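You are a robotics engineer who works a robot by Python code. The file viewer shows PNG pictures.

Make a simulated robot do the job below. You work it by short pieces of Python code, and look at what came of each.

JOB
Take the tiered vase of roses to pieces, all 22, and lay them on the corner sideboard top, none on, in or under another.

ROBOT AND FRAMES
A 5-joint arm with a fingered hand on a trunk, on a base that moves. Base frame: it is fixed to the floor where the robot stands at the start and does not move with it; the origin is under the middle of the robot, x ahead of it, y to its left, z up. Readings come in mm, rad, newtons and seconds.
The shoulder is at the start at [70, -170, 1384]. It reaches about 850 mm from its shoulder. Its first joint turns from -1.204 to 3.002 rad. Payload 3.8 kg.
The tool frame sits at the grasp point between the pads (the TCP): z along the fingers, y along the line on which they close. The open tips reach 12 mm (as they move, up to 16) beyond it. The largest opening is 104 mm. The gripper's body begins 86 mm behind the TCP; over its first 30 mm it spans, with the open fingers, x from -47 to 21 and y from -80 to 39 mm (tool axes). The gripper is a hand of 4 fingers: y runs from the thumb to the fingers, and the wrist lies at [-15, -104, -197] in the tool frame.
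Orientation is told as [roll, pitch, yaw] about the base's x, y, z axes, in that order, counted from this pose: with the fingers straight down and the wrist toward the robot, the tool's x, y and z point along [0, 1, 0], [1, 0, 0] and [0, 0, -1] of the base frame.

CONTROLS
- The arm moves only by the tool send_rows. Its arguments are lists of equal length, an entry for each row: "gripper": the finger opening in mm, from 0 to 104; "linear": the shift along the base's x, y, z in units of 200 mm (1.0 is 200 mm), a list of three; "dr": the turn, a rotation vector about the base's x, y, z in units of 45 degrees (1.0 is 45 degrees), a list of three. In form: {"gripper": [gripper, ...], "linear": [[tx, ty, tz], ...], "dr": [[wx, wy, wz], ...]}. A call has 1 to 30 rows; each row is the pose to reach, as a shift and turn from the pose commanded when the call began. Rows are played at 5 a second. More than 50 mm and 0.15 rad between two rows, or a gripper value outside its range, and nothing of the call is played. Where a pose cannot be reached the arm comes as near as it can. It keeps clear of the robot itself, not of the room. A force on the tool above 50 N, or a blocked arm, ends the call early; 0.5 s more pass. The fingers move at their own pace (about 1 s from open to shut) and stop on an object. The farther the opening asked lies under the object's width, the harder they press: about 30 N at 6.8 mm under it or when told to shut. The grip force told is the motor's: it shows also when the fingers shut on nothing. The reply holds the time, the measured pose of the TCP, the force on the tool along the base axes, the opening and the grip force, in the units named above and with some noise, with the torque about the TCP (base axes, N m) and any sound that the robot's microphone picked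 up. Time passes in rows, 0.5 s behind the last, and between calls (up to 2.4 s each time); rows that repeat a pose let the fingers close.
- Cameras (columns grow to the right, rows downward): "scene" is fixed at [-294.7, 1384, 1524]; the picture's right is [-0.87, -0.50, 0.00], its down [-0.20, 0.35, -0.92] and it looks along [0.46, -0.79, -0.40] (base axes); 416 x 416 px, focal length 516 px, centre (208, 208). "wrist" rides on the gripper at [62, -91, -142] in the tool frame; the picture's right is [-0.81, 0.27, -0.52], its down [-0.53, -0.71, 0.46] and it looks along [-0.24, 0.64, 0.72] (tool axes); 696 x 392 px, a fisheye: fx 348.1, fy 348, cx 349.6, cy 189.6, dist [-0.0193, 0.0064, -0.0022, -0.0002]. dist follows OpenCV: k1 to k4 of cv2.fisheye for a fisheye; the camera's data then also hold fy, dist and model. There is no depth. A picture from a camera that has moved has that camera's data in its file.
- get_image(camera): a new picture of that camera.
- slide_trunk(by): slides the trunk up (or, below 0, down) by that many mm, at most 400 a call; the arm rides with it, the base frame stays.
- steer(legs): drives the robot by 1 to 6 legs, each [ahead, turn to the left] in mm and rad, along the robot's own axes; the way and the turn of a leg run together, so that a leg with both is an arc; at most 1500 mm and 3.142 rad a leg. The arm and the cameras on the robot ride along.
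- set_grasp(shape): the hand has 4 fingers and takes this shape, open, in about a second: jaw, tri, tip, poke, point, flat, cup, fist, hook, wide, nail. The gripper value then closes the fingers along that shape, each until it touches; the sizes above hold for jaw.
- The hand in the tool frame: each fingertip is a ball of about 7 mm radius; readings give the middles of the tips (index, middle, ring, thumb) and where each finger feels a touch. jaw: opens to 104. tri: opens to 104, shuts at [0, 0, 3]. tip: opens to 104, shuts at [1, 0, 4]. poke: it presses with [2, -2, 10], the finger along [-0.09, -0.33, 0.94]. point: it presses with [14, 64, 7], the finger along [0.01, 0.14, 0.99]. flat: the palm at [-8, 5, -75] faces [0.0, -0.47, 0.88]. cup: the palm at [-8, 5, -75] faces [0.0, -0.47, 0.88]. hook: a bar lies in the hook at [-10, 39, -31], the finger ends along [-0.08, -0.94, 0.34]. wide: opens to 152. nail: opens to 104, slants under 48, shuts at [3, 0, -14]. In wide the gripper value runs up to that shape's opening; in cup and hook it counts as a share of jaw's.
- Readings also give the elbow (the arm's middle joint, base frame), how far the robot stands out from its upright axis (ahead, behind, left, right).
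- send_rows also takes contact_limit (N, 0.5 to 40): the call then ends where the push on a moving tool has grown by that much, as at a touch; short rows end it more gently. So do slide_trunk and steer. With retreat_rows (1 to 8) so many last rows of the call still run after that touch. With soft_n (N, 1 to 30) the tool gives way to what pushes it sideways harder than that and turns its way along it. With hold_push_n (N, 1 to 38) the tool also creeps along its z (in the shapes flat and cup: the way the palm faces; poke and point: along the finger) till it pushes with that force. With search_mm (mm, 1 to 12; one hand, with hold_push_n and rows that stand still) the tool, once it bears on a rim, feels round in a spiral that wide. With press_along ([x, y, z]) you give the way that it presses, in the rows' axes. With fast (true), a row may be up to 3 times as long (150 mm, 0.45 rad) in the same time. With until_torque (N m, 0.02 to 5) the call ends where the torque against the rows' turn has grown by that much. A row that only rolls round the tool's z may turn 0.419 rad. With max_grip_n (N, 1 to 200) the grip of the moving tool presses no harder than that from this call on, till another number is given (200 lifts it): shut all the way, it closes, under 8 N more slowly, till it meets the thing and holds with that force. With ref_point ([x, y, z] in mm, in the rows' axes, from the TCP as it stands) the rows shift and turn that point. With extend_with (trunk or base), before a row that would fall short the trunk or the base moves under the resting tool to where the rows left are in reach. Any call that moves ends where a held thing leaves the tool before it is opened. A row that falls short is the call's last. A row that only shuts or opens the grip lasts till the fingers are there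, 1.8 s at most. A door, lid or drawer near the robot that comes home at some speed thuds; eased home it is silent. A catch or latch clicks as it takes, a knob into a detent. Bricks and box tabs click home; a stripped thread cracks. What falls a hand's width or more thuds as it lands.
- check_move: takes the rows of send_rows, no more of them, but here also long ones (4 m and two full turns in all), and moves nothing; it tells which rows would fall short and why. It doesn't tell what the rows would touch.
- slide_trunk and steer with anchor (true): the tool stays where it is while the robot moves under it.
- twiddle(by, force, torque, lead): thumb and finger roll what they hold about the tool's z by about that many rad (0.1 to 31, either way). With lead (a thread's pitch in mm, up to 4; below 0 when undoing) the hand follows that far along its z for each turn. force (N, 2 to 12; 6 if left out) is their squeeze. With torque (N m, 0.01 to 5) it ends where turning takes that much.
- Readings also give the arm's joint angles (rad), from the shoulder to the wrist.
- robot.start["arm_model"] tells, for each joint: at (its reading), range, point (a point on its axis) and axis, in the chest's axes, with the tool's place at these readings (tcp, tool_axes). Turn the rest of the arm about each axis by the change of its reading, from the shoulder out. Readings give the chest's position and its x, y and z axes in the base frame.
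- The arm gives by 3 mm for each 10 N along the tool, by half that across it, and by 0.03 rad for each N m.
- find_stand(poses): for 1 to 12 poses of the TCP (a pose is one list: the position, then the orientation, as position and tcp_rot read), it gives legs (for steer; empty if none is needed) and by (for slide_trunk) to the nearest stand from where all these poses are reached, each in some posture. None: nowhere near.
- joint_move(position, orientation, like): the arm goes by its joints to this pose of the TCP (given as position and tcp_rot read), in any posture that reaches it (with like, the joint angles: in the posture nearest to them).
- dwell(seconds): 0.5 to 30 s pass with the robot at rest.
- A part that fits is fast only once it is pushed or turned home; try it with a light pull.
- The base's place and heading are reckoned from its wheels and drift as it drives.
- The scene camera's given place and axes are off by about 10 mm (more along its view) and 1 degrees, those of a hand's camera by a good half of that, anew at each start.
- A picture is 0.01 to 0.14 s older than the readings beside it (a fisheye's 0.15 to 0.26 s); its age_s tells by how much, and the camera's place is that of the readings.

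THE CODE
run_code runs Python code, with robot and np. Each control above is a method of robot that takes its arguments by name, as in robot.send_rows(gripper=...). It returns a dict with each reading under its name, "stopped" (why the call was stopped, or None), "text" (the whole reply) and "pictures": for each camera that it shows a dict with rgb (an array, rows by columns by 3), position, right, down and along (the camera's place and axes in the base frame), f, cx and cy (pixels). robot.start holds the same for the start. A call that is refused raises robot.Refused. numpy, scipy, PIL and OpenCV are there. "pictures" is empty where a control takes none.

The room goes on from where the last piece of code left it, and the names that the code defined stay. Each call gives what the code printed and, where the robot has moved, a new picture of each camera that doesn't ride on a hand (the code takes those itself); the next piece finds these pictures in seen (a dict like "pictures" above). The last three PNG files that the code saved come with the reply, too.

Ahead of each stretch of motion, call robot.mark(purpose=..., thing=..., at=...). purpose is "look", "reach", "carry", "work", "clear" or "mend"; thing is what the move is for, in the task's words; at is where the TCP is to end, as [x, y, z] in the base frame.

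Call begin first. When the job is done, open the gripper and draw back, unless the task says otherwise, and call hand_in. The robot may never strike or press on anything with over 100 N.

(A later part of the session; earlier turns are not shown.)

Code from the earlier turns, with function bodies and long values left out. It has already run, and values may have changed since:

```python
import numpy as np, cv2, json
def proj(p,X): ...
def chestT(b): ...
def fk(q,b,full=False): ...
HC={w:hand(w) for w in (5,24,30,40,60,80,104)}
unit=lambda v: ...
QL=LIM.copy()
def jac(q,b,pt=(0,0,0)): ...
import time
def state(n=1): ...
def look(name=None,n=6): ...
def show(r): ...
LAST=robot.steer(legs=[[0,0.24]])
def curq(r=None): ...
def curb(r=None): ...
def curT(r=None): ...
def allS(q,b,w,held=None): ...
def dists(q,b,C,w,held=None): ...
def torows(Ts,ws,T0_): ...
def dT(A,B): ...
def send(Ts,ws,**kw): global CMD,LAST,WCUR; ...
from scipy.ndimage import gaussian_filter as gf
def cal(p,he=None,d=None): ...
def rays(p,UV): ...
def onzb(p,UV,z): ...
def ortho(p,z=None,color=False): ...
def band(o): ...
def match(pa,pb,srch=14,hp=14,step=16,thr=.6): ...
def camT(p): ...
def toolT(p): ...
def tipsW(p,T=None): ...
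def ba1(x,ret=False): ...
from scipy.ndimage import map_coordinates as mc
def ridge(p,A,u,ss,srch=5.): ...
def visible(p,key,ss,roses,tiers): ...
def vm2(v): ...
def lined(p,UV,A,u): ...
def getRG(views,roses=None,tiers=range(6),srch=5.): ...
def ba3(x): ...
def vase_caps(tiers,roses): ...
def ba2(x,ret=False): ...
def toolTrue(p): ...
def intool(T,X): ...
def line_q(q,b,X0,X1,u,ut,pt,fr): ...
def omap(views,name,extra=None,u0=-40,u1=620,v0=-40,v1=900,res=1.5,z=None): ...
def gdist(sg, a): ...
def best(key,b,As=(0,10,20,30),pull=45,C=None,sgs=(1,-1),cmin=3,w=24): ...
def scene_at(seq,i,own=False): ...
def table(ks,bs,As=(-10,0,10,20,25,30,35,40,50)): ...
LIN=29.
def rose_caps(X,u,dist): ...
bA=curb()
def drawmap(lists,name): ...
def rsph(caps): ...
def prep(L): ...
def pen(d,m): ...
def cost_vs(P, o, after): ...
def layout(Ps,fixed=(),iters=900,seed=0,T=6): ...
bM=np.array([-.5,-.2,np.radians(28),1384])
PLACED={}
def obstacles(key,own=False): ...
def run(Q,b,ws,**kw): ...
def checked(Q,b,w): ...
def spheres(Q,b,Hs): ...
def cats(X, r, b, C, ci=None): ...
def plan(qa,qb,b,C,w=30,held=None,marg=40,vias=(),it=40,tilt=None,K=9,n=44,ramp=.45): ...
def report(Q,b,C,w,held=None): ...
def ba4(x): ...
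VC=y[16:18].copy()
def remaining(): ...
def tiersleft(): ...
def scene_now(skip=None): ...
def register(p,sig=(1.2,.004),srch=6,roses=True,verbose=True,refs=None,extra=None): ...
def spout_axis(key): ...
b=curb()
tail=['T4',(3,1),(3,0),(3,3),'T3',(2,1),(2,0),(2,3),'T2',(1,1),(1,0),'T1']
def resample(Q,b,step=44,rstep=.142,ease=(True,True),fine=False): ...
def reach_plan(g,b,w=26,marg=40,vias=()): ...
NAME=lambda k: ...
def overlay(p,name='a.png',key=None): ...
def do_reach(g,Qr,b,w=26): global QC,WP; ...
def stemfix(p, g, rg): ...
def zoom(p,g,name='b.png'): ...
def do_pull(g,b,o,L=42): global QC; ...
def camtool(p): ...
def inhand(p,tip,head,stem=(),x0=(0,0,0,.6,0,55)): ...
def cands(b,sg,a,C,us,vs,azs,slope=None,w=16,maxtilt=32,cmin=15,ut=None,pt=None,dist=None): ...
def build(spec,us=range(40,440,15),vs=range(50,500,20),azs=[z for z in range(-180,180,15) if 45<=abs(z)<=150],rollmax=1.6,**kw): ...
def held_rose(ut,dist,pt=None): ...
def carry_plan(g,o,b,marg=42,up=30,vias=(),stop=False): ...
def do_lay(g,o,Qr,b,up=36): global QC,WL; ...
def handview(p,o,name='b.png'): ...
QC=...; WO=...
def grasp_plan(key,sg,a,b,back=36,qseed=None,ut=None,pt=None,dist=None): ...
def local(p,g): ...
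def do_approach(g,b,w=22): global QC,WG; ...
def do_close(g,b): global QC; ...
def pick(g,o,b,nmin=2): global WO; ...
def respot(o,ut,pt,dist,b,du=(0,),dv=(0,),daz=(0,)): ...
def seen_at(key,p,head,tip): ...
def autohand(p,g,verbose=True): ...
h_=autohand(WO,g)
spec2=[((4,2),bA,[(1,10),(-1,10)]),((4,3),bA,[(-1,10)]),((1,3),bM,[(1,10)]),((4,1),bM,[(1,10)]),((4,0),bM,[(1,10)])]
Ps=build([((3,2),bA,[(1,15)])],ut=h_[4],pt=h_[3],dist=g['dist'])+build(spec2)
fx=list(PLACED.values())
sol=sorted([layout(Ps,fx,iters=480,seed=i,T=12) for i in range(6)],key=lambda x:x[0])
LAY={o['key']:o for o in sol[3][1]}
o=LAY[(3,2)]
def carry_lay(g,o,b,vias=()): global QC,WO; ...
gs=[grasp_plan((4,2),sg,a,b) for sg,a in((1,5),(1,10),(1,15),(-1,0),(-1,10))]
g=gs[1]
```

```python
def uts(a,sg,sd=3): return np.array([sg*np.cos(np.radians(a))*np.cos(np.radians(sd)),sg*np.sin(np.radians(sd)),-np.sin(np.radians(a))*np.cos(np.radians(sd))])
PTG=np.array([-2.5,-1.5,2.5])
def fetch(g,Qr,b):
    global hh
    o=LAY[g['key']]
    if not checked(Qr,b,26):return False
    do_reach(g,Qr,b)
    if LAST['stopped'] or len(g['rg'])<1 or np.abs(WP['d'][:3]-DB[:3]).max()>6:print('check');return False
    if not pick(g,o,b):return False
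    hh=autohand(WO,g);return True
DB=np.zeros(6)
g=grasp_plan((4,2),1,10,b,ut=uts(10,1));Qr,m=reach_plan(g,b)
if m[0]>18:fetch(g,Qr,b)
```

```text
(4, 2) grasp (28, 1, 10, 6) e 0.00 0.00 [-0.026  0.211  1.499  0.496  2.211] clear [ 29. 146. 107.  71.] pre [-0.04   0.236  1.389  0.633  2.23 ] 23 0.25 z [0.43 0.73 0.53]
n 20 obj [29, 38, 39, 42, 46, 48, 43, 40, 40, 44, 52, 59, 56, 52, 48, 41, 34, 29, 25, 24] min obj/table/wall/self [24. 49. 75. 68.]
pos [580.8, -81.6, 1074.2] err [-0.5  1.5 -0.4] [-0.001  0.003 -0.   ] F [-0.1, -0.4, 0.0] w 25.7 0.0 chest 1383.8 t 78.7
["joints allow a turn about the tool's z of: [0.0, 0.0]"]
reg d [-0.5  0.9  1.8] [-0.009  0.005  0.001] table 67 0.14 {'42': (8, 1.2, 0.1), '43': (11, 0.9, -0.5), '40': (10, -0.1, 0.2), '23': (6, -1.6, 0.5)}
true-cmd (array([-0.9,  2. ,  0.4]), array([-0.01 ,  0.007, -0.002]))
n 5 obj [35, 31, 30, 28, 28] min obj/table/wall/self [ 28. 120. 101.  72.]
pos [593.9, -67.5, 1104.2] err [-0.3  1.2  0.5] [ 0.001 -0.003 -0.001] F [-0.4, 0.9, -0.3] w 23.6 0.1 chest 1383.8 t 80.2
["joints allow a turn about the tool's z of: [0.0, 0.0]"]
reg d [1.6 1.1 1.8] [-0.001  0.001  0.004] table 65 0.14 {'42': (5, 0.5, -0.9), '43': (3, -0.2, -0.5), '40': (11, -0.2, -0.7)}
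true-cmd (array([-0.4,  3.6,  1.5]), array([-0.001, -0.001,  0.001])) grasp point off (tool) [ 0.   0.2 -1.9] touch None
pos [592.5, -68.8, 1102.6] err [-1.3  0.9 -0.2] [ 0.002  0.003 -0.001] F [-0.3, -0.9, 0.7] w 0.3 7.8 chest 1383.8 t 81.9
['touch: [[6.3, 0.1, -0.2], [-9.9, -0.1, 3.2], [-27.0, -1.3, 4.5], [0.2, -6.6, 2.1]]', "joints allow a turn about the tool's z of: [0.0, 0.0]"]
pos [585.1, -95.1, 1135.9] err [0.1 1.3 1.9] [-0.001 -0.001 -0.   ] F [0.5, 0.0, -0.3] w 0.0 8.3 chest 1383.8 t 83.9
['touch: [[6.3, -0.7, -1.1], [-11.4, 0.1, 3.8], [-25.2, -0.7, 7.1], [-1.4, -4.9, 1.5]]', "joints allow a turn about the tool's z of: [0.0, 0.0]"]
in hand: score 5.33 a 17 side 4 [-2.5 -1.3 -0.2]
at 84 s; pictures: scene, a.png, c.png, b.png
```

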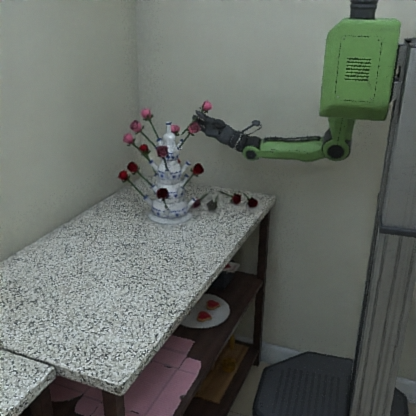

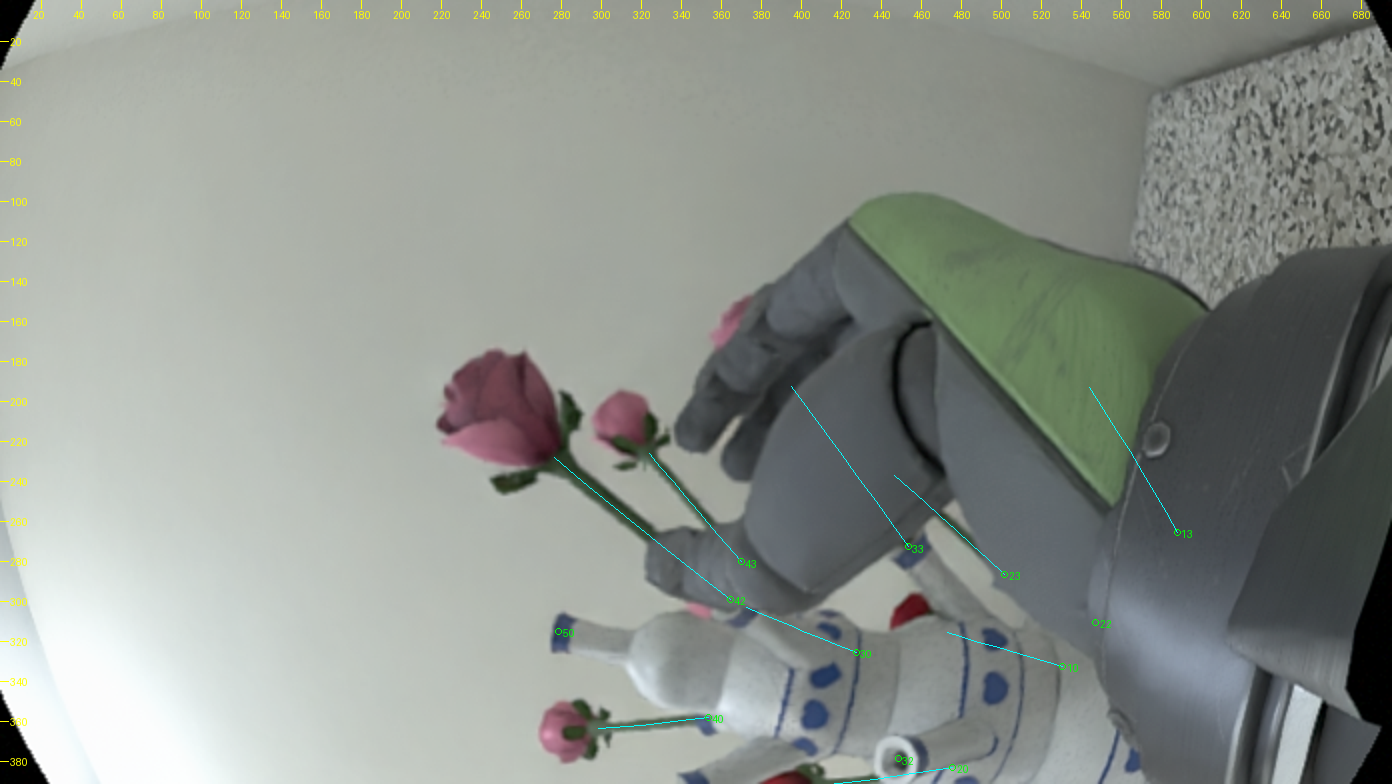

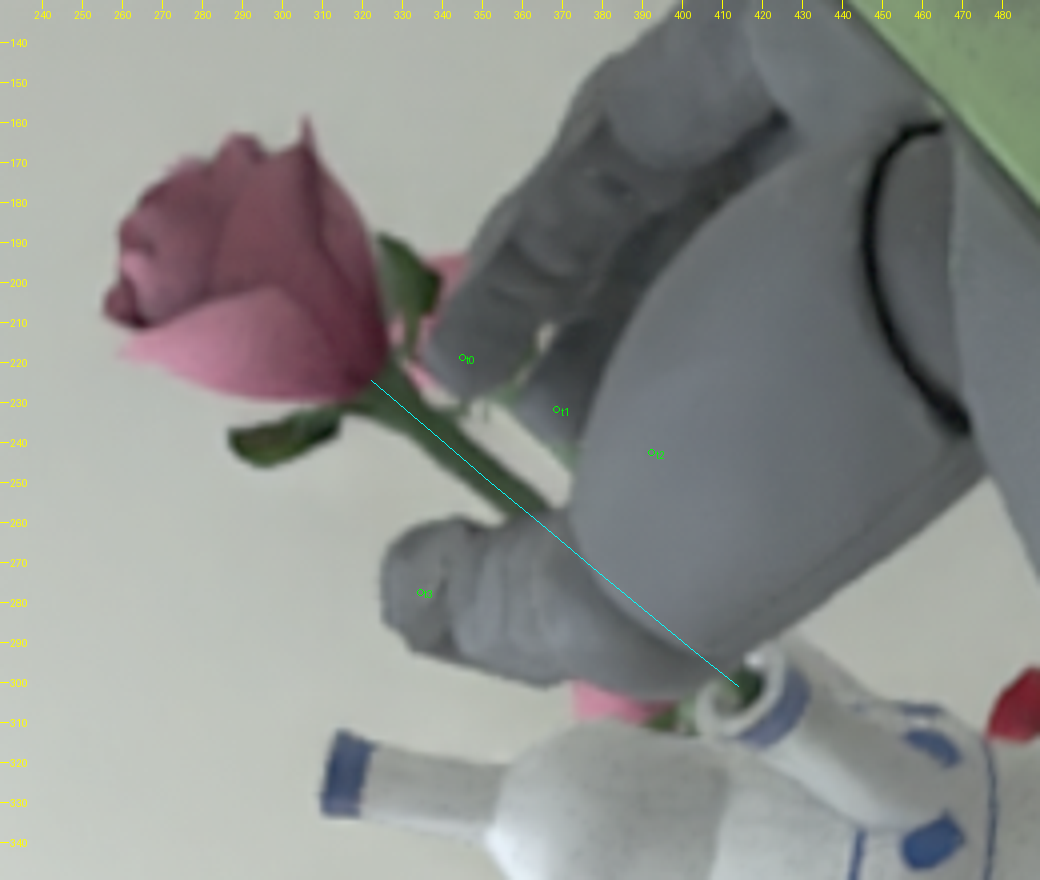

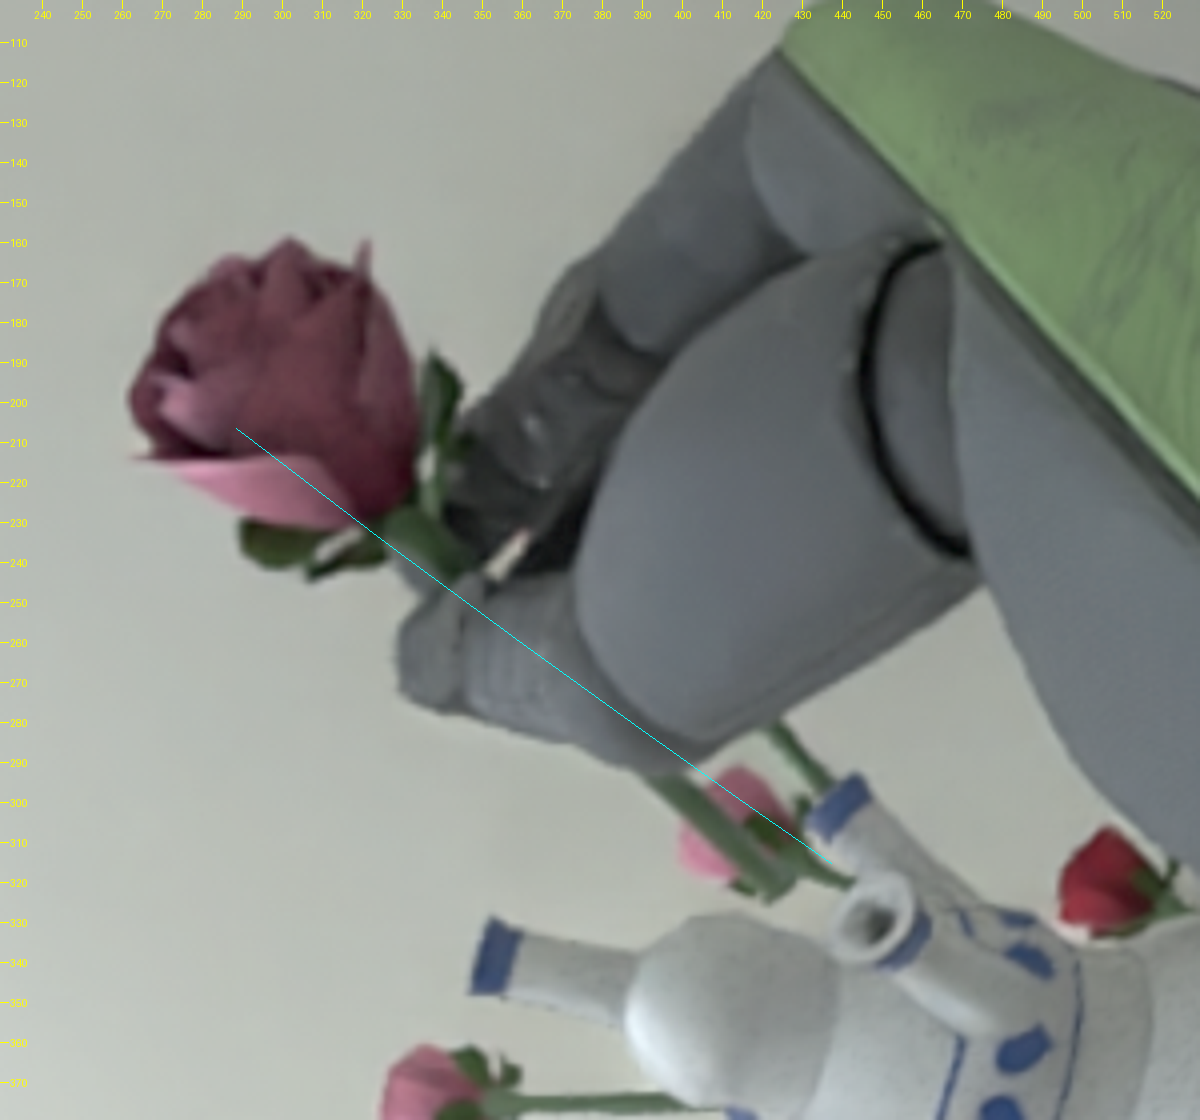

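```python
PC={P['L'][0]['key']:P for P in Ps}
def choose(g,hh,b,rest,n=4,**kw):
    global LAY,sol
    P=build([(g['key'],b,[(g['sg'],int(np.clip(5*round(hh[1]/5),-20,60)))])],ut=hh[4],pt=hh[3],dist=g['dist'],**kw)+[PC[k] for k in rest];fx=list(PLACED.values())
    sol=sorted([layout(P,fx,iters=70*len(P),seed=i,T=12) for i in range(n)],key=lambda x:x[0]);print([round(x[0],1) for x in sol])
    LAY.update({o['key']:o for o in sol[0][1]});drawmap([(round(x[0]),x[1]+fx) for x in sol[:3]],'m.png');o=sol[0][1][0]
    print(o['key'],o['sg'],o['g'],'c %.0f drop %.0f tilt %.0f'%(o['c'],o['drop'],o['tilt']),o['q'],'gaps',[round(min(cost_vs(prep([o]),x,True)[i][0] for x in fx)) for i in(1,2)]);return o
def put(g,o,b,vias=()):
    Qr,m=carry_plan(g,o,b,vias=vias)
    if not(m[0]>5 and m[2]>8 and m[1]>10 and checked(Qr,b,0)):print('not run');return False
    robot.mark(purpose='carry',thing=NAME(g['key']),at=o['X'].round().tolist())
    return do_lay(g,o,Qr,b)
o=choose(g,hh,b,[(4,3),(1,3),(4,1),(4,0)],n=6)
```

```text
(4, 2) 380;[np.float64(13.7), np.float64(18.5), np.float64(20.0), np.float64(20.0), np.float64(20.0), np.float64(30.2)]
(4, 2) 1 [ 70. 270. 120.] c 24 drop 7 tilt -21 [-0.059 -0.015  1.732 -1.36  -0.605] gaps [29, 33]
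at 84 s; pictures: m.png
```

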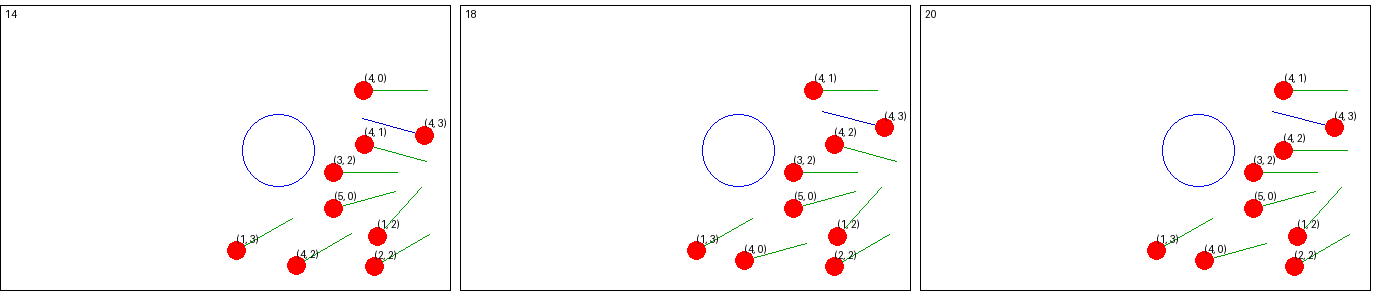

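```python
def gaps(o): return [round(min(cost_vs(prep([o]),x,True)[i][0] for x in PLACED.values())) for i in(1,2)]
LAY.update({o['key']:o for o in sol[2][1]});o=LAY[4,2];print(o['g'],o['c'],o['tilt'],gaps(o))
if min(gaps(o))>=14:put(g,o,b)
```

```text
[280. 130.  90.] 23.5616435279098 9.997672021504835 [22, 21]
n 18 obj [7, 22, 39, 45, 46, 43, 43, 51, 56, 54, 51, 50, 44, 41, 43, 42, 32, 13] min obj/table/wall/self [ 7. 33. 41. 84.]
pos [652.6, -181.5, 820.2] err [-0.1  0.3  0.1] [ 0.    -0.     0.002] F [-0.6, 0.8, -0.4] w 0.0 8.1 chest 1383.8 t 88.6
['touch: [[7.5, -0.4, -1.3], [-10.6, -0.4, 4.5], -, [-0.2, -5.1, 2.5]]', "joints allow a turn about the tool's z of: [0.0, 0.0]"]
pos [651.4, -180.2, 857.1] err [-1.4  1.6  1. ] [0.    0.001 0.003] F [-0.5, -0.3, -0.4] w 22.8 0.1 chest 1383.8 t 90.6
["joints allow a turn about the tool's z of: [0.0, 0.0]"]
at 91 s; pictures: scene, l.png
```

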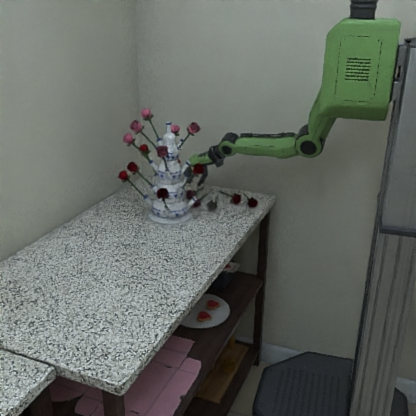

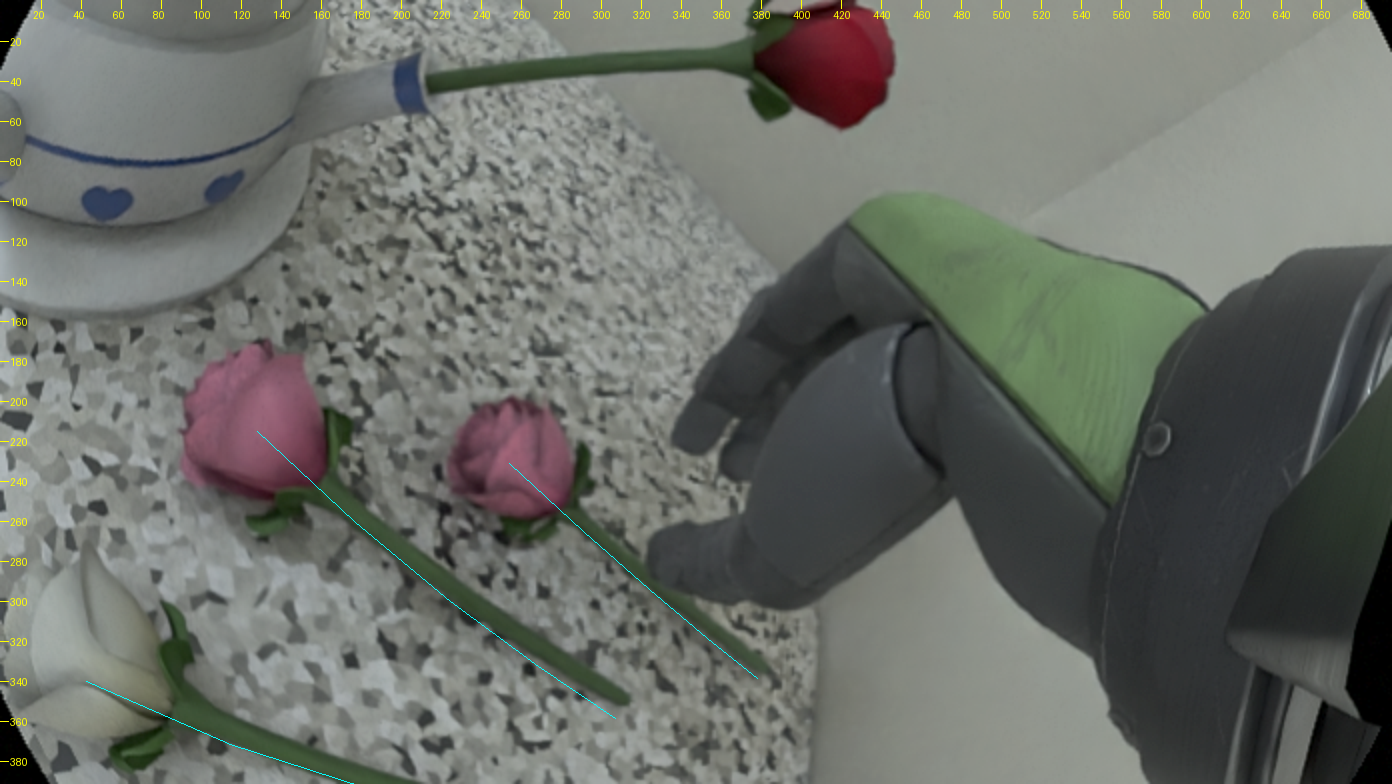

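```python
register(WL);print(dists(QC,b,scene_now(),24)[1])
seq=[(5,0),(2,2),(1,2),(3,2),(4,2),(1,3),(4,3),(4,1),(4,0)]+tail
Ps=build([((1,3),bA,[(1,10)]),((4,3),bA,[(-1,10)]),((4,1),bM,[(1,10)]),((4,0),bM,[(1,15)])]);PC={P['L'][0]['key']:P for P in Ps};fx=list(PLACED.values())
sol=sorted([layout(Ps,fx,iters=300,seed=i,T=12) for i in range(6)],key=lambda x:x[0]);print([round(x[0],1) for x in sol])
drawmap([(round(x[0]),x[1]+fx) for x in sol],'m.png');LAY.update({o['key']:o for o in sol[0][1]})
for a in(0,5,10):g=grasp_plan((1,3),1,a,b,ut=uts(a,1))
g=grasp_plan((1,3),1,5,b,ut=uts(5,1));Qr,m=reach_plan(g,b)
for q in Qr[::2]:print(q,fk(q,b)[:3,3].round())
```

```text
reg d [-0.4 -0.8 -1.9] [-0.004  0.003  0.002] table 125 0.25 {'13': (14, 0.7, -0.7)}
[12.314 41.072 93.356 84.756]
(1, 3) 426;(4, 3) 477;(4, 1) 534;(4, 0) 550;[np.float64(12.5), np.float64(12.5), np.float64(14.9), np.float64(14.9), np.float64(14.9), np.float64(14.9)]
(1, 3) grasp (5, 1, 0, 2) e 0.00 0.00 [0.203 0.162 0.961 0.197 2.389] clear [  3.  35. 133.  59.] pre [0.109 0.219 1.092 0.154 2.448] 8 -0.5 z [0.76 0.62 0.2 ]
(1, 3) grasp (12, 1, 5, 3) e 0.01 0.00 [ 0.171  0.167  1.097 -0.011  2.344] clear [ 10.  43. 130.  61.] pre [ 0.071  0.217  1.216 -0.037  2.397] 10 -0.25 z [0.77 0.63 0.08]
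(1, 3) grasp (17, 1, 10, 4) e 0.01 0.00 [ 0.158  0.172  1.206 -0.215  2.302] clear [ 16.  49. 128.  62.] pre [ 0.055  0.22   1.337 -0.256  2.355] 14 -0.25 z [ 0.78  0.63 -0.03]
(1, 3) grasp (12, 1, 5, 3) e 0.01 0.00 [ 0.171  0.167  1.097 -0.011  2.344] clear [ 10.  43. 130.  61.] pre [ 0.071  0.217  1.216 -0.037  2.397] 10 -0.25 z [0.77 0.63 0.08]
n 20 obj [14, 18, 22, 22, 24, 27, 31, 35, 34, 33, 30, 27, 26, 24, 21, 17, 13, 12, 11, 11] min obj/table/wall/self [11. 42. 74. 72.]
[ 0.214  0.285  1.281 -0.642  0.147] [ 654. -180.  858.]
[ 0.199  0.294  1.3   -0.613  0.427] [ 658. -172.  866.]
[ 0.182  0.299  1.313 -0.573  0.705] [ 661. -164.  874.]
[ 0.162  0.299  1.316 -0.516  0.98 ] [ 664. -155.  881.]
[ 0.14   0.295  1.307 -0.434  1.249] [ 665. -146.  887.]
[ 0.113  0.285  1.288 -0.325  1.512] [ 663. -138.  892.]
[ 0.089  0.27   1.267 -0.219  1.769] [ 658. -130.  897.]
[ 0.074  0.251  1.246 -0.133  2.022] [ 655. -123.  903.]
[ 0.07   0.229  1.226 -0.065  2.272] [ 654. -117.  910.]
[ 0.071  0.217  1.217 -0.039  2.39 ] [ 654. -115.  914.]
at 91 s; pictures: m.png
```

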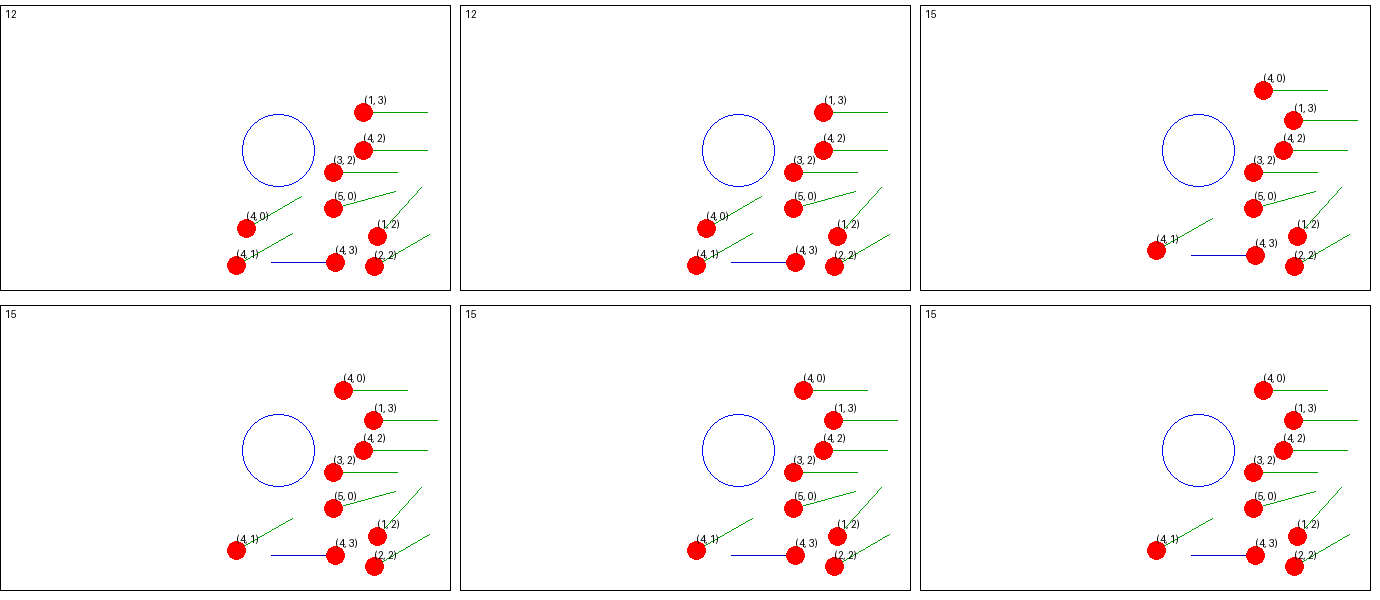

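```python
LAY.update({o['key']:o for o in sol[2][1]})
g=grasp_plan((1,3),1,15,b,ut=uts(15,1),pt=(-2.5,-1.5,3.));Qr,m=reach_plan(g,b)
if m[0]>11:
    if fetch(g,Qr,b):o=choose(g,hh,b,[(4,3),(4,1),(4,0)],n=6)
```

```text
(1, 3) grasp (21, 1, 15, 4) e 0.01 0.00 [ 0.161  0.173  1.287 -0.409  2.261] clear [ 21.  53. 127.  62.] pre [ 0.054  0.207  1.41  -0.432  2.301] 21 0 z [ 0.77  0.62 -0.15]
n 19 obj [15, 20, 26, 28, 31, 35, 40, 44, 44, 42, 39, 37, 34, 31, 28, 24, 22, 21, 21] min obj/table/wall/self [15. 43. 69. 70.]
pos [647.5, -105.9, 911.7] err [0.4 0.2 0.9] [0.003 0.003 0.001] F [-0.2, -0.1, 0.1] w 24.9 0.1 chest 1383.8 t 94.9
["joints allow a turn about the tool's z of: [0.0, 0.0]"]
reg d [2.1 0.4 1.7] [0.003 0.002 0.007] table 138 0.25 {'13': (7, -0.4, -0.2), '43': (5, 0.2, 0.6), '33': (14, 0.6, 0.0), '23': (14, 0.6, 0.2)}
true-cmd (array([0.2, 2.2, 2.2]), array([0.004, 0.006, 0.006]))
n 5 obj [18, 16, 17, 17, 18] min obj/table/wall/self [ 16.  50. 115.  62.]
pos [676.9, -89.6, 910.1] err [-1.6  1.2 -0. ] [0.    0.    0.002] F [-0.9, -0.6, -0.3] w 22.0 0.0 chest 1383.8 t 96.2
["joints allow a turn about the tool's z of: [0.0, 0.0]"]
reg d [2.  1.  1.7] [ 0.002 -0.001  0.004] table 84 0.22 {'13': (6, 0.2, -0.3), '33': (12, 0.7, -0.1), '23': (14, 0.8, 0.2)}
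true-cmd (array([-0. ,  3.1,  2.6]), array([0.003, 0.001, 0.005])) grasp point off (tool) [ 0.2  0.9 -0.5] touch None
pos [677.7, -89.8, 910.3] err [-0.7  1.6  0.7] [-0.002 -0.001  0.   ] F [0.4, 0.0, 0.7] w 0.0 7.4 chest 1383.8 t 97.8
['touch: [[5.7, -0.1, 3.3], -, -, [0.1, -5.3, 3.5]]', "joints allow a turn about the tool's z of: [0.0, 0.0]"]
pos [687.8, -116.0, 941.5] err [-2.7  0.6  0.5] [ 0.001  0.006 -0.001] F [-0.8, -0.1, -0.2] w 0.0 8.2 chest 1383.8 t 99.9
['touch: [[4.6, -0.6, 3.0], [-11.5, 0.9, 6.1], -, [-0.3, -5.6, 3.8]]', "joints allow a turn about the tool's z of: [0.0, 0.0]"]
in hand: score 4.01 a 18 side -8 [-2.5 -1.3  4.3]
(1, 3) 265;[np.float64(8.4), np.float64(8.4), np.float64(18.1), np.float64(18.1), np.float64(20.2), np.float64(20.8)]
(1, 3) 1 [ 70. 270. 120.] c 26 drop 4 tilt 3 [-0.304  0.004  1.846 -0.814 -0.326] gaps [30, 42]
at 100 s; pictures: scene, c.png, b.png, m.png
```

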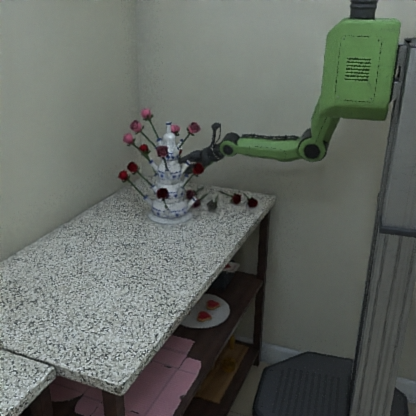

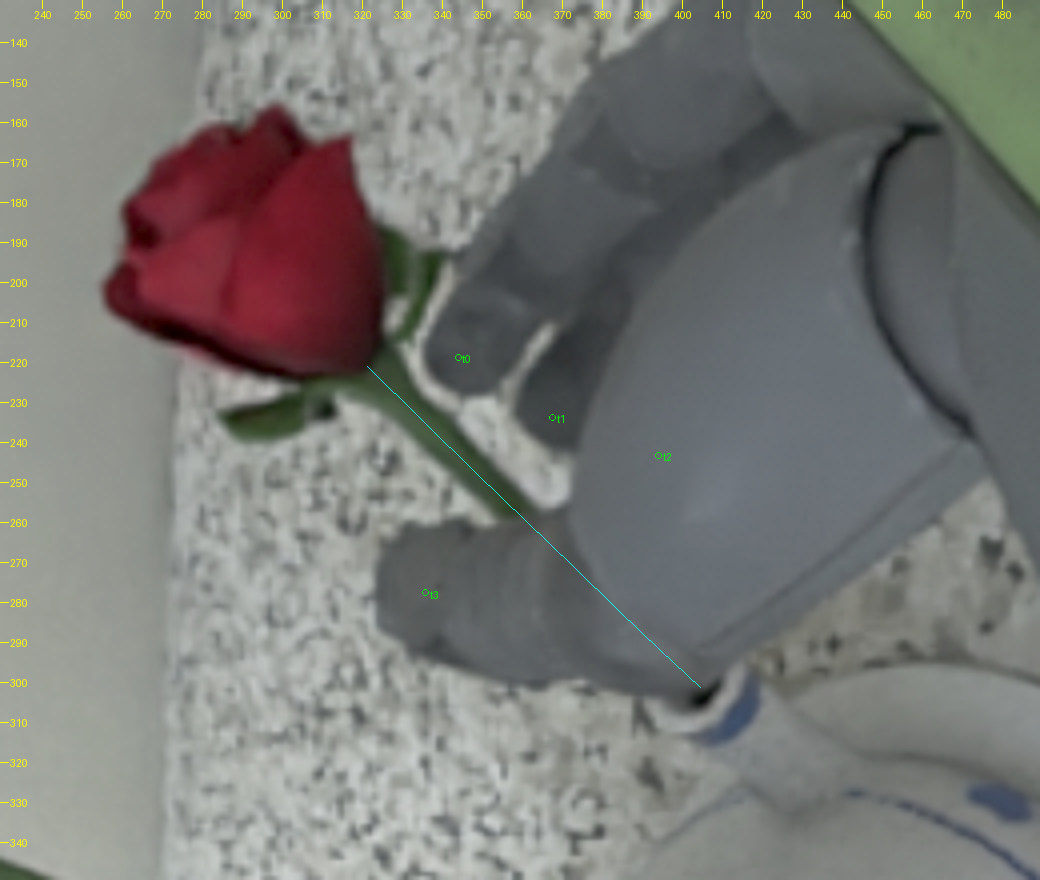

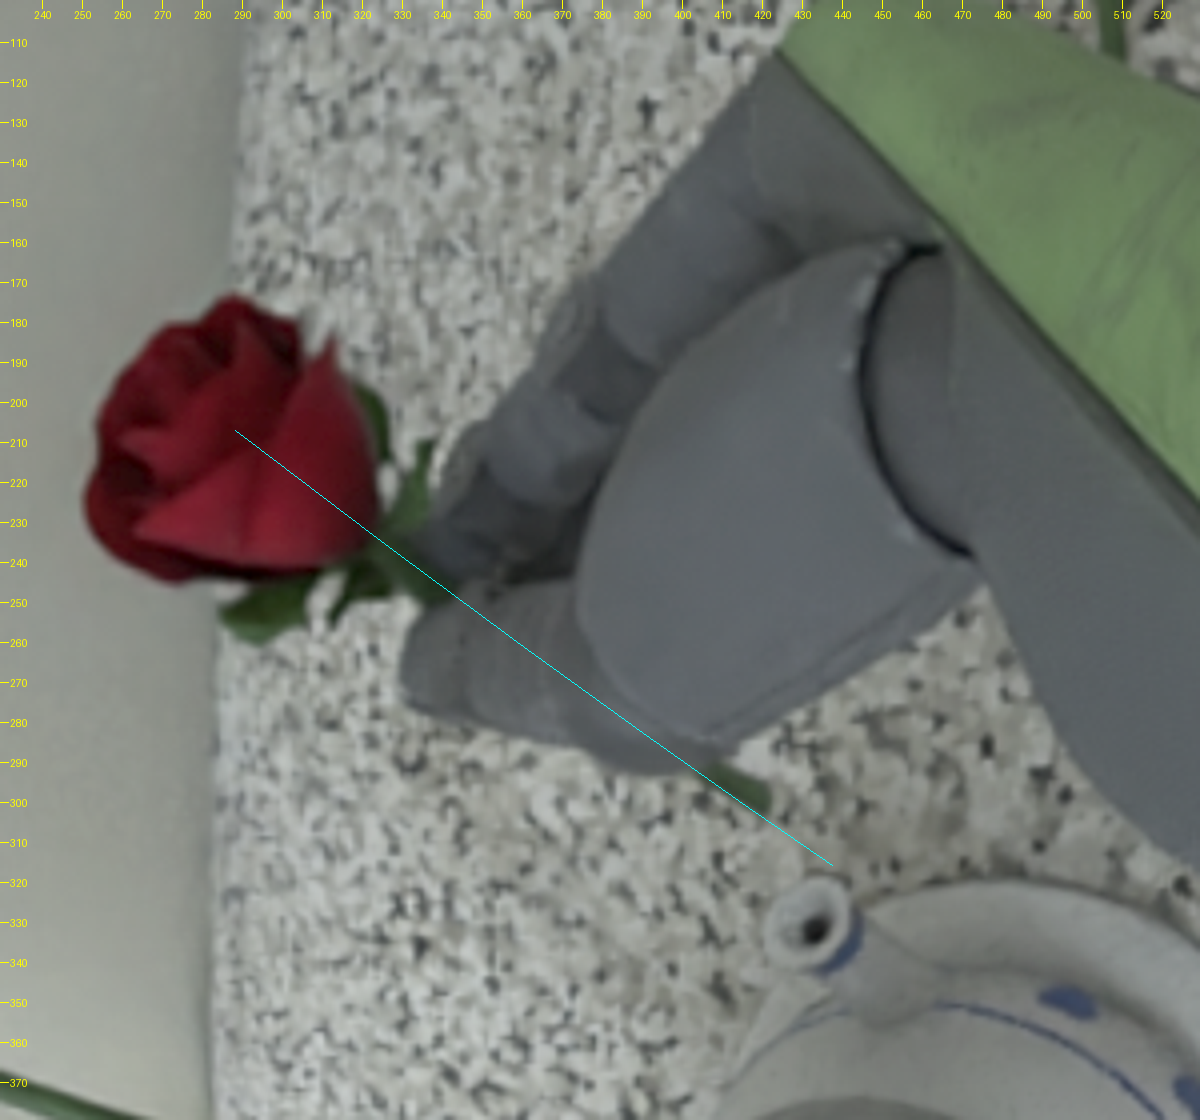

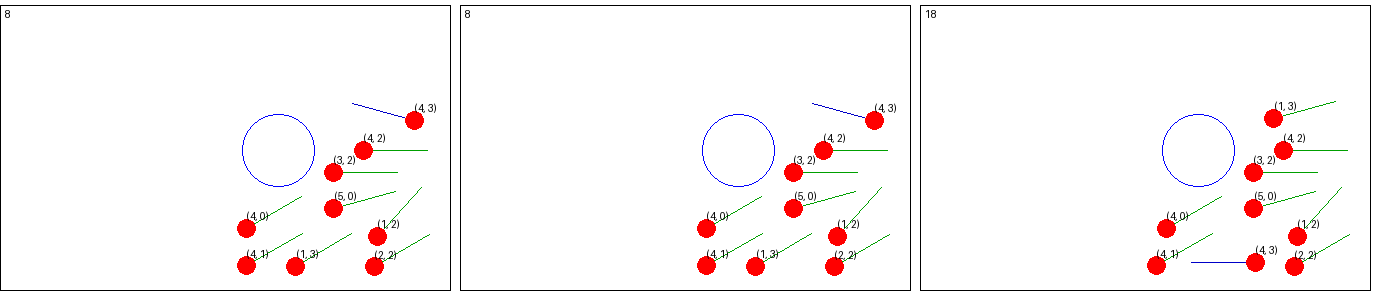

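```python
x_,ut_=inhand(WO,(420,299),(285,212),[(335,243),(409,293)],x0=(-2,-2,4,.3,-.1,56))
L=cands(b,1,15,scene_now(),range(330,375,8),range(90,170,10),range(85,115,5),ut=ut_,pt=x_[:3],dist=x_[5],maxtilt=36);P=prep(L)
c=P['base']+sum(cost_vs(P,x,True)[0] for x in PLACED.values())+.12*np.array([max(x['g'][0]-335,0) for x in L])
for i in np.argsort(c)[:8]:print(L[i]['g'],'c %.0f drop %.0f tilt %.0f'%(L[i]['c'],L[i]['drop'],L[i]['tilt']),gaps(L[i]),c[i].round(1))
o=L[np.argmin(c)];o['key']=(1,3)
```

```text
pt [-2.7 -1.3  2.9] a 20.0 side -9.0 dist 53.0 cost 1.9 head [ 41.  -9. -13.]
[362. 140. 105.] c 25 drop 4 tilt 21 [30, 27] 6.2
[370. 140. 105.] c 28 drop 4 tilt 22 [38, 31] 6.3
[362. 140. 105.] c 18 drop 4 tilt 5 [30, 38] 6.5
[362. 130. 105.] c 25 drop 4 tilt 27 [29, 27] 7.3
[354. 140. 105.] c 18 drop 4 tilt 3 [23, 32] 9.1
[354. 140. 105.] c 20 drop 4 tilt 19 [23, 22] 10.0
[354. 120. 105.] c 24 drop 4 tilt 30 [21, 26] 11.2
[354. 130. 105.] c 21 drop 4 tilt 25 [21, 23] 11.5
at 100 s; pictures: none, as the robot has not moved
```

```python
put(g,o,b)
```

```text
n 17 obj [23, 34, 45, 41, 40, 41, 45, 49, 52, 48, 47, 47, 50, 57, 54, 43, 29] min obj/table/wall/self [23. 33. 51. 75.]
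pos [731.2, -161.1, 822.5] err [-0.5 -0.  -0.7] [ 0.005 -0.002  0.   ] F [0.0, -0.6, -0.3] w 0.0 7.9 chest 1383.8 t 104.4
['touch: [[4.8, -0.2, 3.5], [-11.9, 1.3, 6.0], -, [0.1, -6.5, 4.3]]', "joints allow a turn about the tool's z of: [0.0, 0.0]"]
pos [730.3, -160.4, 859.3] err [-1.3  0.7  0.1] [0.    0.    0.001] F [0.6, -0.3, -0.3] w 22.7 0.1 chest 1383.8 t 106.4
["joints allow a turn about the tool's z of: [0.0, 0.0]"]
at 106 s; pictures: scene, l.png
```

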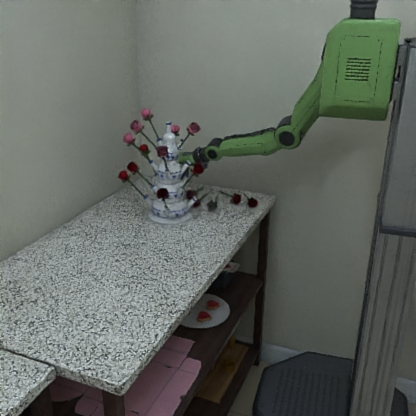

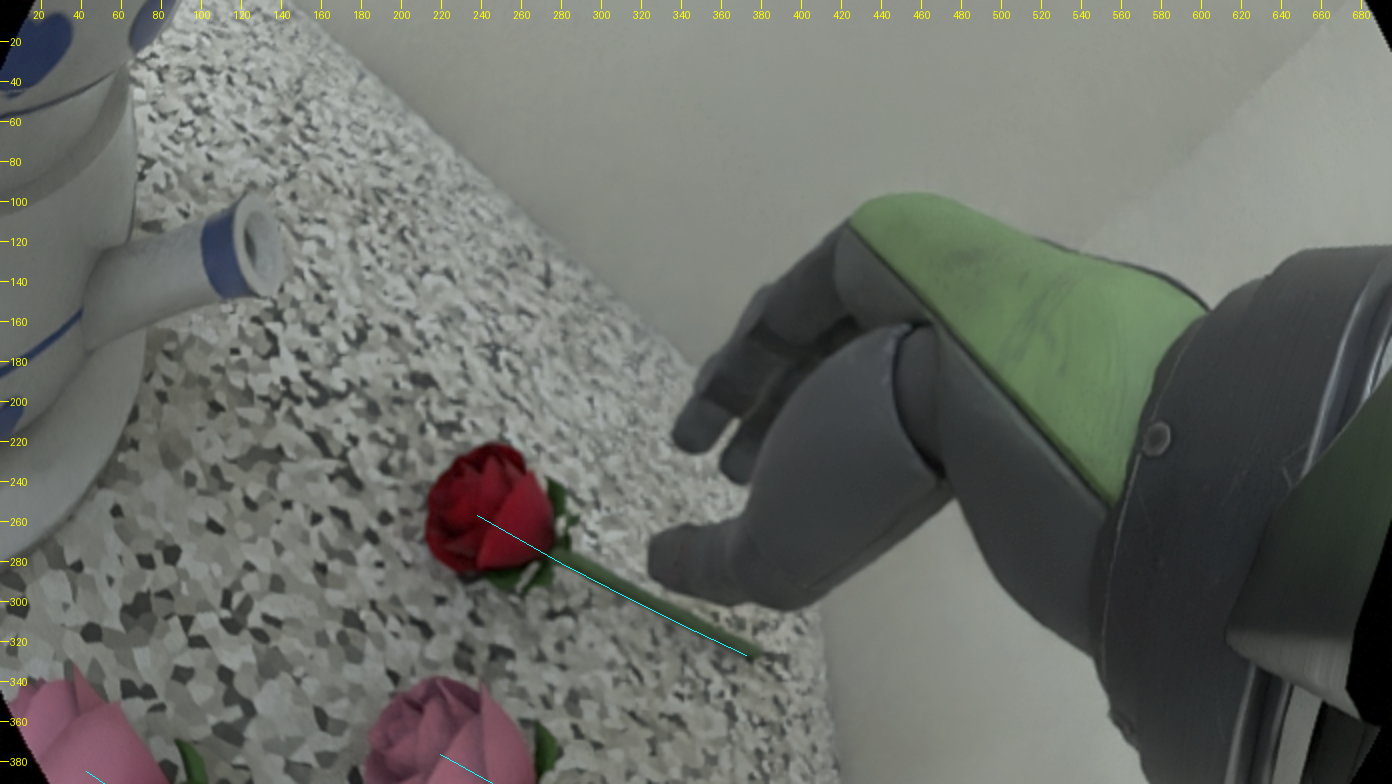

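```python
PTG=np.array([-2.5,-1.5,2.2])
for a in(0,5,10,15):g=grasp_plan((4,3),-1,a,b,ut=uts(a,-1))
g=grasp_plan((4,3),-1,10,b,ut=uts(10,-1));Qr,m=reach_plan(g,b)
for q in Qr[::2]:print(q,fk(q,b)[:3,3].round())
```

```text
(4, 3) grasp (10, -1, 0, 2) e 0.00 0.01 [ 0.549 -0.056  1.628 -1.271 -1.258] clear [  8. 256. 176.  32.] pre [ 0.553 -0.088  1.734 -1.37  -1.27 ] 21 -0.25 z [ 0.64 -0.38 -0.67]
(4, 3) grasp (16, -1, 5, 2) e 0.00 0.02 [ 0.6   -0.053  1.583 -1.352 -1.2  ] clear [ 14. 264. 176.  40.] pre [ 0.606 -0.085  1.685 -1.449 -1.21 ] 21 -0.25 z [ 0.57 -0.39 -0.72]
(4, 3) grasp (22, -1, 10, 2) e 0.00 0.02 [ 0.655 -0.049  1.526 -1.426 -1.139] clear [ 20. 272. 176.  48.] pre [ 0.637 -0.089  1.647 -1.515 -1.152] 20 0 z [ 0.49 -0.4  -0.77]
(4, 3) grasp (25, -1, 15, 2) e 0.00 0.02 [ 0.709 -0.045  1.46  -1.489 -1.076] clear [ 23. 271. 172.  55.] pre [ 0.692 -0.086  1.58  -1.577 -1.088] 21 0 z [ 0.4  -0.41 -0.82]
(4, 3) grasp (22, -1, 10, 2) e 0.00 0.02 [ 0.655 -0.049  1.526 -1.426 -1.139] clear [ 20. 272. 176.  48.] pre [ 0.637 -0.089  1.647 -1.515 -1.152] 20 0 z [ 0.49 -0.4  -0.77]
n 23 obj [30, 42, 40, 45, 37, 6, -27, -3, 2, 8, 16, 33, 34, 41, 47, 49, 46, 39, 39, 34, 25, 21, 20] min obj/table/wall/self [-27.  49. 109.  40.]
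[ 0.415  0.243  0.949 -0.356  0.04 ] [ 726. -160.  867.]
[ 0.364  0.225  1.239 -0.741 -0.095] [ 696. -145.  899.]
[ 0.37   0.191  1.294 -1.021 -0.098] [ 655. -132.  886.]
[ 0.477  0.149  1.404 -1.233 -0.201] [674. -98. 961.]
[ 0.57   0.104  1.543 -1.448 -0.367] [ 677.  -70. 1041.]
[ 0.645  0.048  1.709 -1.679 -0.622] [ 658.  -48. 1115.]
[ 0.687 -0.002  1.837 -1.852 -0.891] [ 634.  -35. 1161.]
[ 0.718 -0.047  1.902 -1.958 -1.158] [ 620.  -25. 1187.]
[ 0.752 -0.083  1.841 -1.942 -1.423] [ 635.   -8. 1195.]
[ 0.721 -0.102  1.662 -1.672 -1.413] [ 676.   18. 1153.]
[ 0.653 -0.093  1.65  -1.541 -1.2  ] [ 678.   19. 1122.]
[ 0.637 -0.089  1.647 -1.515 -1.152] [ 678.   18. 1114.]
at 106 s; pictures: none, as the robot has not moved
```

```python
plan1=plan
def ikpos(q,b,X):
    q=q.copy()
    for i in range(25):
        T,Y,Jp,_=jac(q,b);J=Jp[:,:3];dq=np.linalg.solve(J.T@J+400*np.eye(3),J.T@(X-Y));q[:3]+=dq*min(1,.4/max(np.abs(dq).max(),1e-9));q=np.clip(q,QL[:,0],QL[:,1])
    return q
def mind(Q,b,C,w,held):
    Hs=HC[w][0];Hs=Hs if held is None else np.vstack([held,Hs]);X,r,_,_=spheres(Q,b,Hs);d=cats(X,r,b,C)[0];d[:,-4:,3]=999;return d.min(1)
def plan(qa,qb,b,C,w=30,held=None,marg=40,vias=(),**kw):
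    pa,pb=fk(qa,b)[:3,3],fk(qb,b)[:3,3];out=[]
    def ok(Q):
        d=mind(Q,b,C,w,held).min(1);return d.min()>=min(d[0],d[-1],22)-1.5 and d[8:-8].min()>=min(22,max(d[0],d[-1]))
    Q=plan1(qa,qb,b,C,w,held,marg,vias,**kw);out.append((plan1.cost if hasattr(plan1,'cost') else plan.cost,Q))
    if ok(Q):return Q
    sh=chestT(b)[:3,:3]@[70,-170,0]+[b[0],b[1],0];top=max(pa[2],pb[2])
    def off(p,r,z): e=unit(np.r_[p[:2]-VC,0]);return p+r*e+[0,0,z]
    back=unit((sh-np.r_[VC,0])*[1,1,0])
    for A,B in((off(pa,40,(top-pa[2])*.7+30),off(pb,40,(top-pb[2])*.7+60)),(off(pa,30,40)+130*back,off(pb,30,60)+130*back),(off(pa,60,top-pa[2]+80),off(pb,60,top-pb[2]+90)),(off(pa,20,60)+200*back,off(pb,0,top-pb[2]+90)+100*back)):
        v=[ikpos(qa*2/3+qb/3,b,A),ikpos(qa/3+qb*2/3,b,B)];Q=plan1(qa,qb,b,C,w,held,marg,v,**kw);out.append((plan.cost,Q))
    print('routes',[(round(c/1000),round(mind(Q,b,C,w,held)[3:-3].min())) for c,Q in out]);return min(out,key=lambda x:x[0]+3000*max(0,20-mind(x[1],b,C,w,held)[3:-3].min()))[1]
t0=time.time();Qr,m=reach_plan(g,b);print(time.time()-t0)
for q in Qr[::2]:print(q,fk(q,b)[:3,3].round())
```

```text
routes [(286, -26), (12, 37), (14, 26), (12, 37), (13, 25)]
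n 18 obj [40, 53, 41, 39, 43, 39, 43, 51, 40, 39, 40, 41, 42, 41, 36, 25, 21, 20] min obj/table/wall/self [20. 60. 75. 37.]
3.365389585494995
[ 0.426  0.26   0.938 -0.312  0.11 ] [ 736. -167.  879.]
[ 0.384  0.331  1.229 -0.508  0.271] [ 748. -183.  963.]
[ 0.396  0.349  1.469 -0.693  0.239] [ 751. -170. 1047.]
[ 0.448  0.29   1.656 -0.86   0.033] [ 745. -129. 1121.]
[ 0.524  0.161  1.789 -1.026 -0.265] [ 730.  -70. 1181.]
[ 0.584  0.02   1.823 -1.193 -0.603] [ 712.  -17. 1196.]
[ 0.612 -0.065  1.795 -1.33  -0.876] [ 696.   14. 1179.]
[ 0.629 -0.1    1.725 -1.462 -1.09 ] [ 682.   25. 1144.]
[ 0.636 -0.09   1.653 -1.512 -1.15 ] [ 678.   19. 1116.]
at 106 s; pictures: none, as the robot has not moved
```

```python
if fetch(g,Qr,b):o=choose(g,hh,b,[(4,1),(4,0)],n=6)
```

```text
pos [676.0, 19.0, 1114.8] err [-1.7  0.9  1. ] [ 0.005 -0.003 -0.   ] F [0.9, -0.3, 0.8] w 24.5 0.0 chest 1383.8 t 110.5
["joints allow a turn about the tool's z of: [0.0, 0.0]"]
reg d [ 0.1 -0.6 -1. ] [-0.    -0.003 -0.002] table 147 0.22 {'43': (6, 0.4, 0.2), '41': (10, -1.2, 0.1), '40': (14, -0.7, 0.3), '31': (11, -0.1, 0.6), '33': (13, 0.0, 1.0), '21': (14, 0.3, 0.1), '20': (14, 0.3, 0.3), '23': (10, 0.2, -0.3), '11': (12, 0.6, 0.9)}
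true-cmd (array([-0.4, -0.6,  0.6]), array([ 0.004, -0.007, -0.001]))
n 5 obj [20, 20, 20, 20, 21] min obj/table/wall/self [ 20. 271. 175.  42.]
pos [699.8, 3.9, 1091.6] err [-0.3  1.3  2.1] [ 0.005 -0.005  0.001] F [0.8, -0.7, -0.1] w 22.2 0.1 chest 1383.8 t 111.7
["joints allow a turn about the tool's z of: [0.0, 0.0]"]
reg d [-1.4  0.2  0.2] [-0.    -0.001 -0.003] table 117 0.21 {'43': (8, 0.7, -0.6), '41': (4, -1.1, -0.6), '40': (14, -0.7, 0.1), '31': (4, 0.1, 0.3), '33': (13, 1.0, 0.9), '21': (12, 0.6, 1.0), '20': (14, 0.4, 0.6), '23': (11, 0.2, -0.0), '11': (8, 0.7, 0.8)}
true-cmd (array([-0.8,  0.8,  2.5]), array([ 0.004, -0.007,  0.001])) grasp point off (tool) [ 0.6 -0.6  2.1] touch None
pos [699.8, 2.2, 1088.1] err [-1.   0.8 -0.4] [ 0.003 -0.004  0.002] F [1.1, -0.1, -0.1] w 1.6 7.9 chest 1383.8 t 113.2
['touch: [[5.3, 1.5, 3.9], [-9.6, 0.4, 1.9], [-27.6, -2.0, -0.9], [0.3, -5.2, 3.6]]', "joints allow a turn about the tool's z of: [0.0, 0.0]"]
pos [726.8, -5.6, 1121.0] err [-0.8  2.3  1.4] [ 0.006 -0.002  0.002] F [0.2, -0.2, 0.4] w 0.7 8.3 chest 1383.8 t 115.5
['touch: [[6.7, 0.2, 4.8], [-10.2, -0.7, 2.6], [-27.5, -3.6, -1.5], [0.1, -5.3, 3.1]]', "joints allow a turn about the tool's z of: [0.0, 0.0]"]
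in hand: score 7.63 a 7 side -6 [-2.5 -1.3  2.8]
(4, 3) 476;[np.float64(22.5), np.float64(22.5), np.float64(22.5), np.float64(22.5), np.float64(35.7), np.float64(35.7)]
(4, 3) -1 [ 55. 310. -90.] c 17 drop 5 tilt -20 [-0.082 -0.046  1.75  -1.37   0.06 ] gaps [56, 44]
at 116 s; pictures: scene, c.png, b.png, m.png
```

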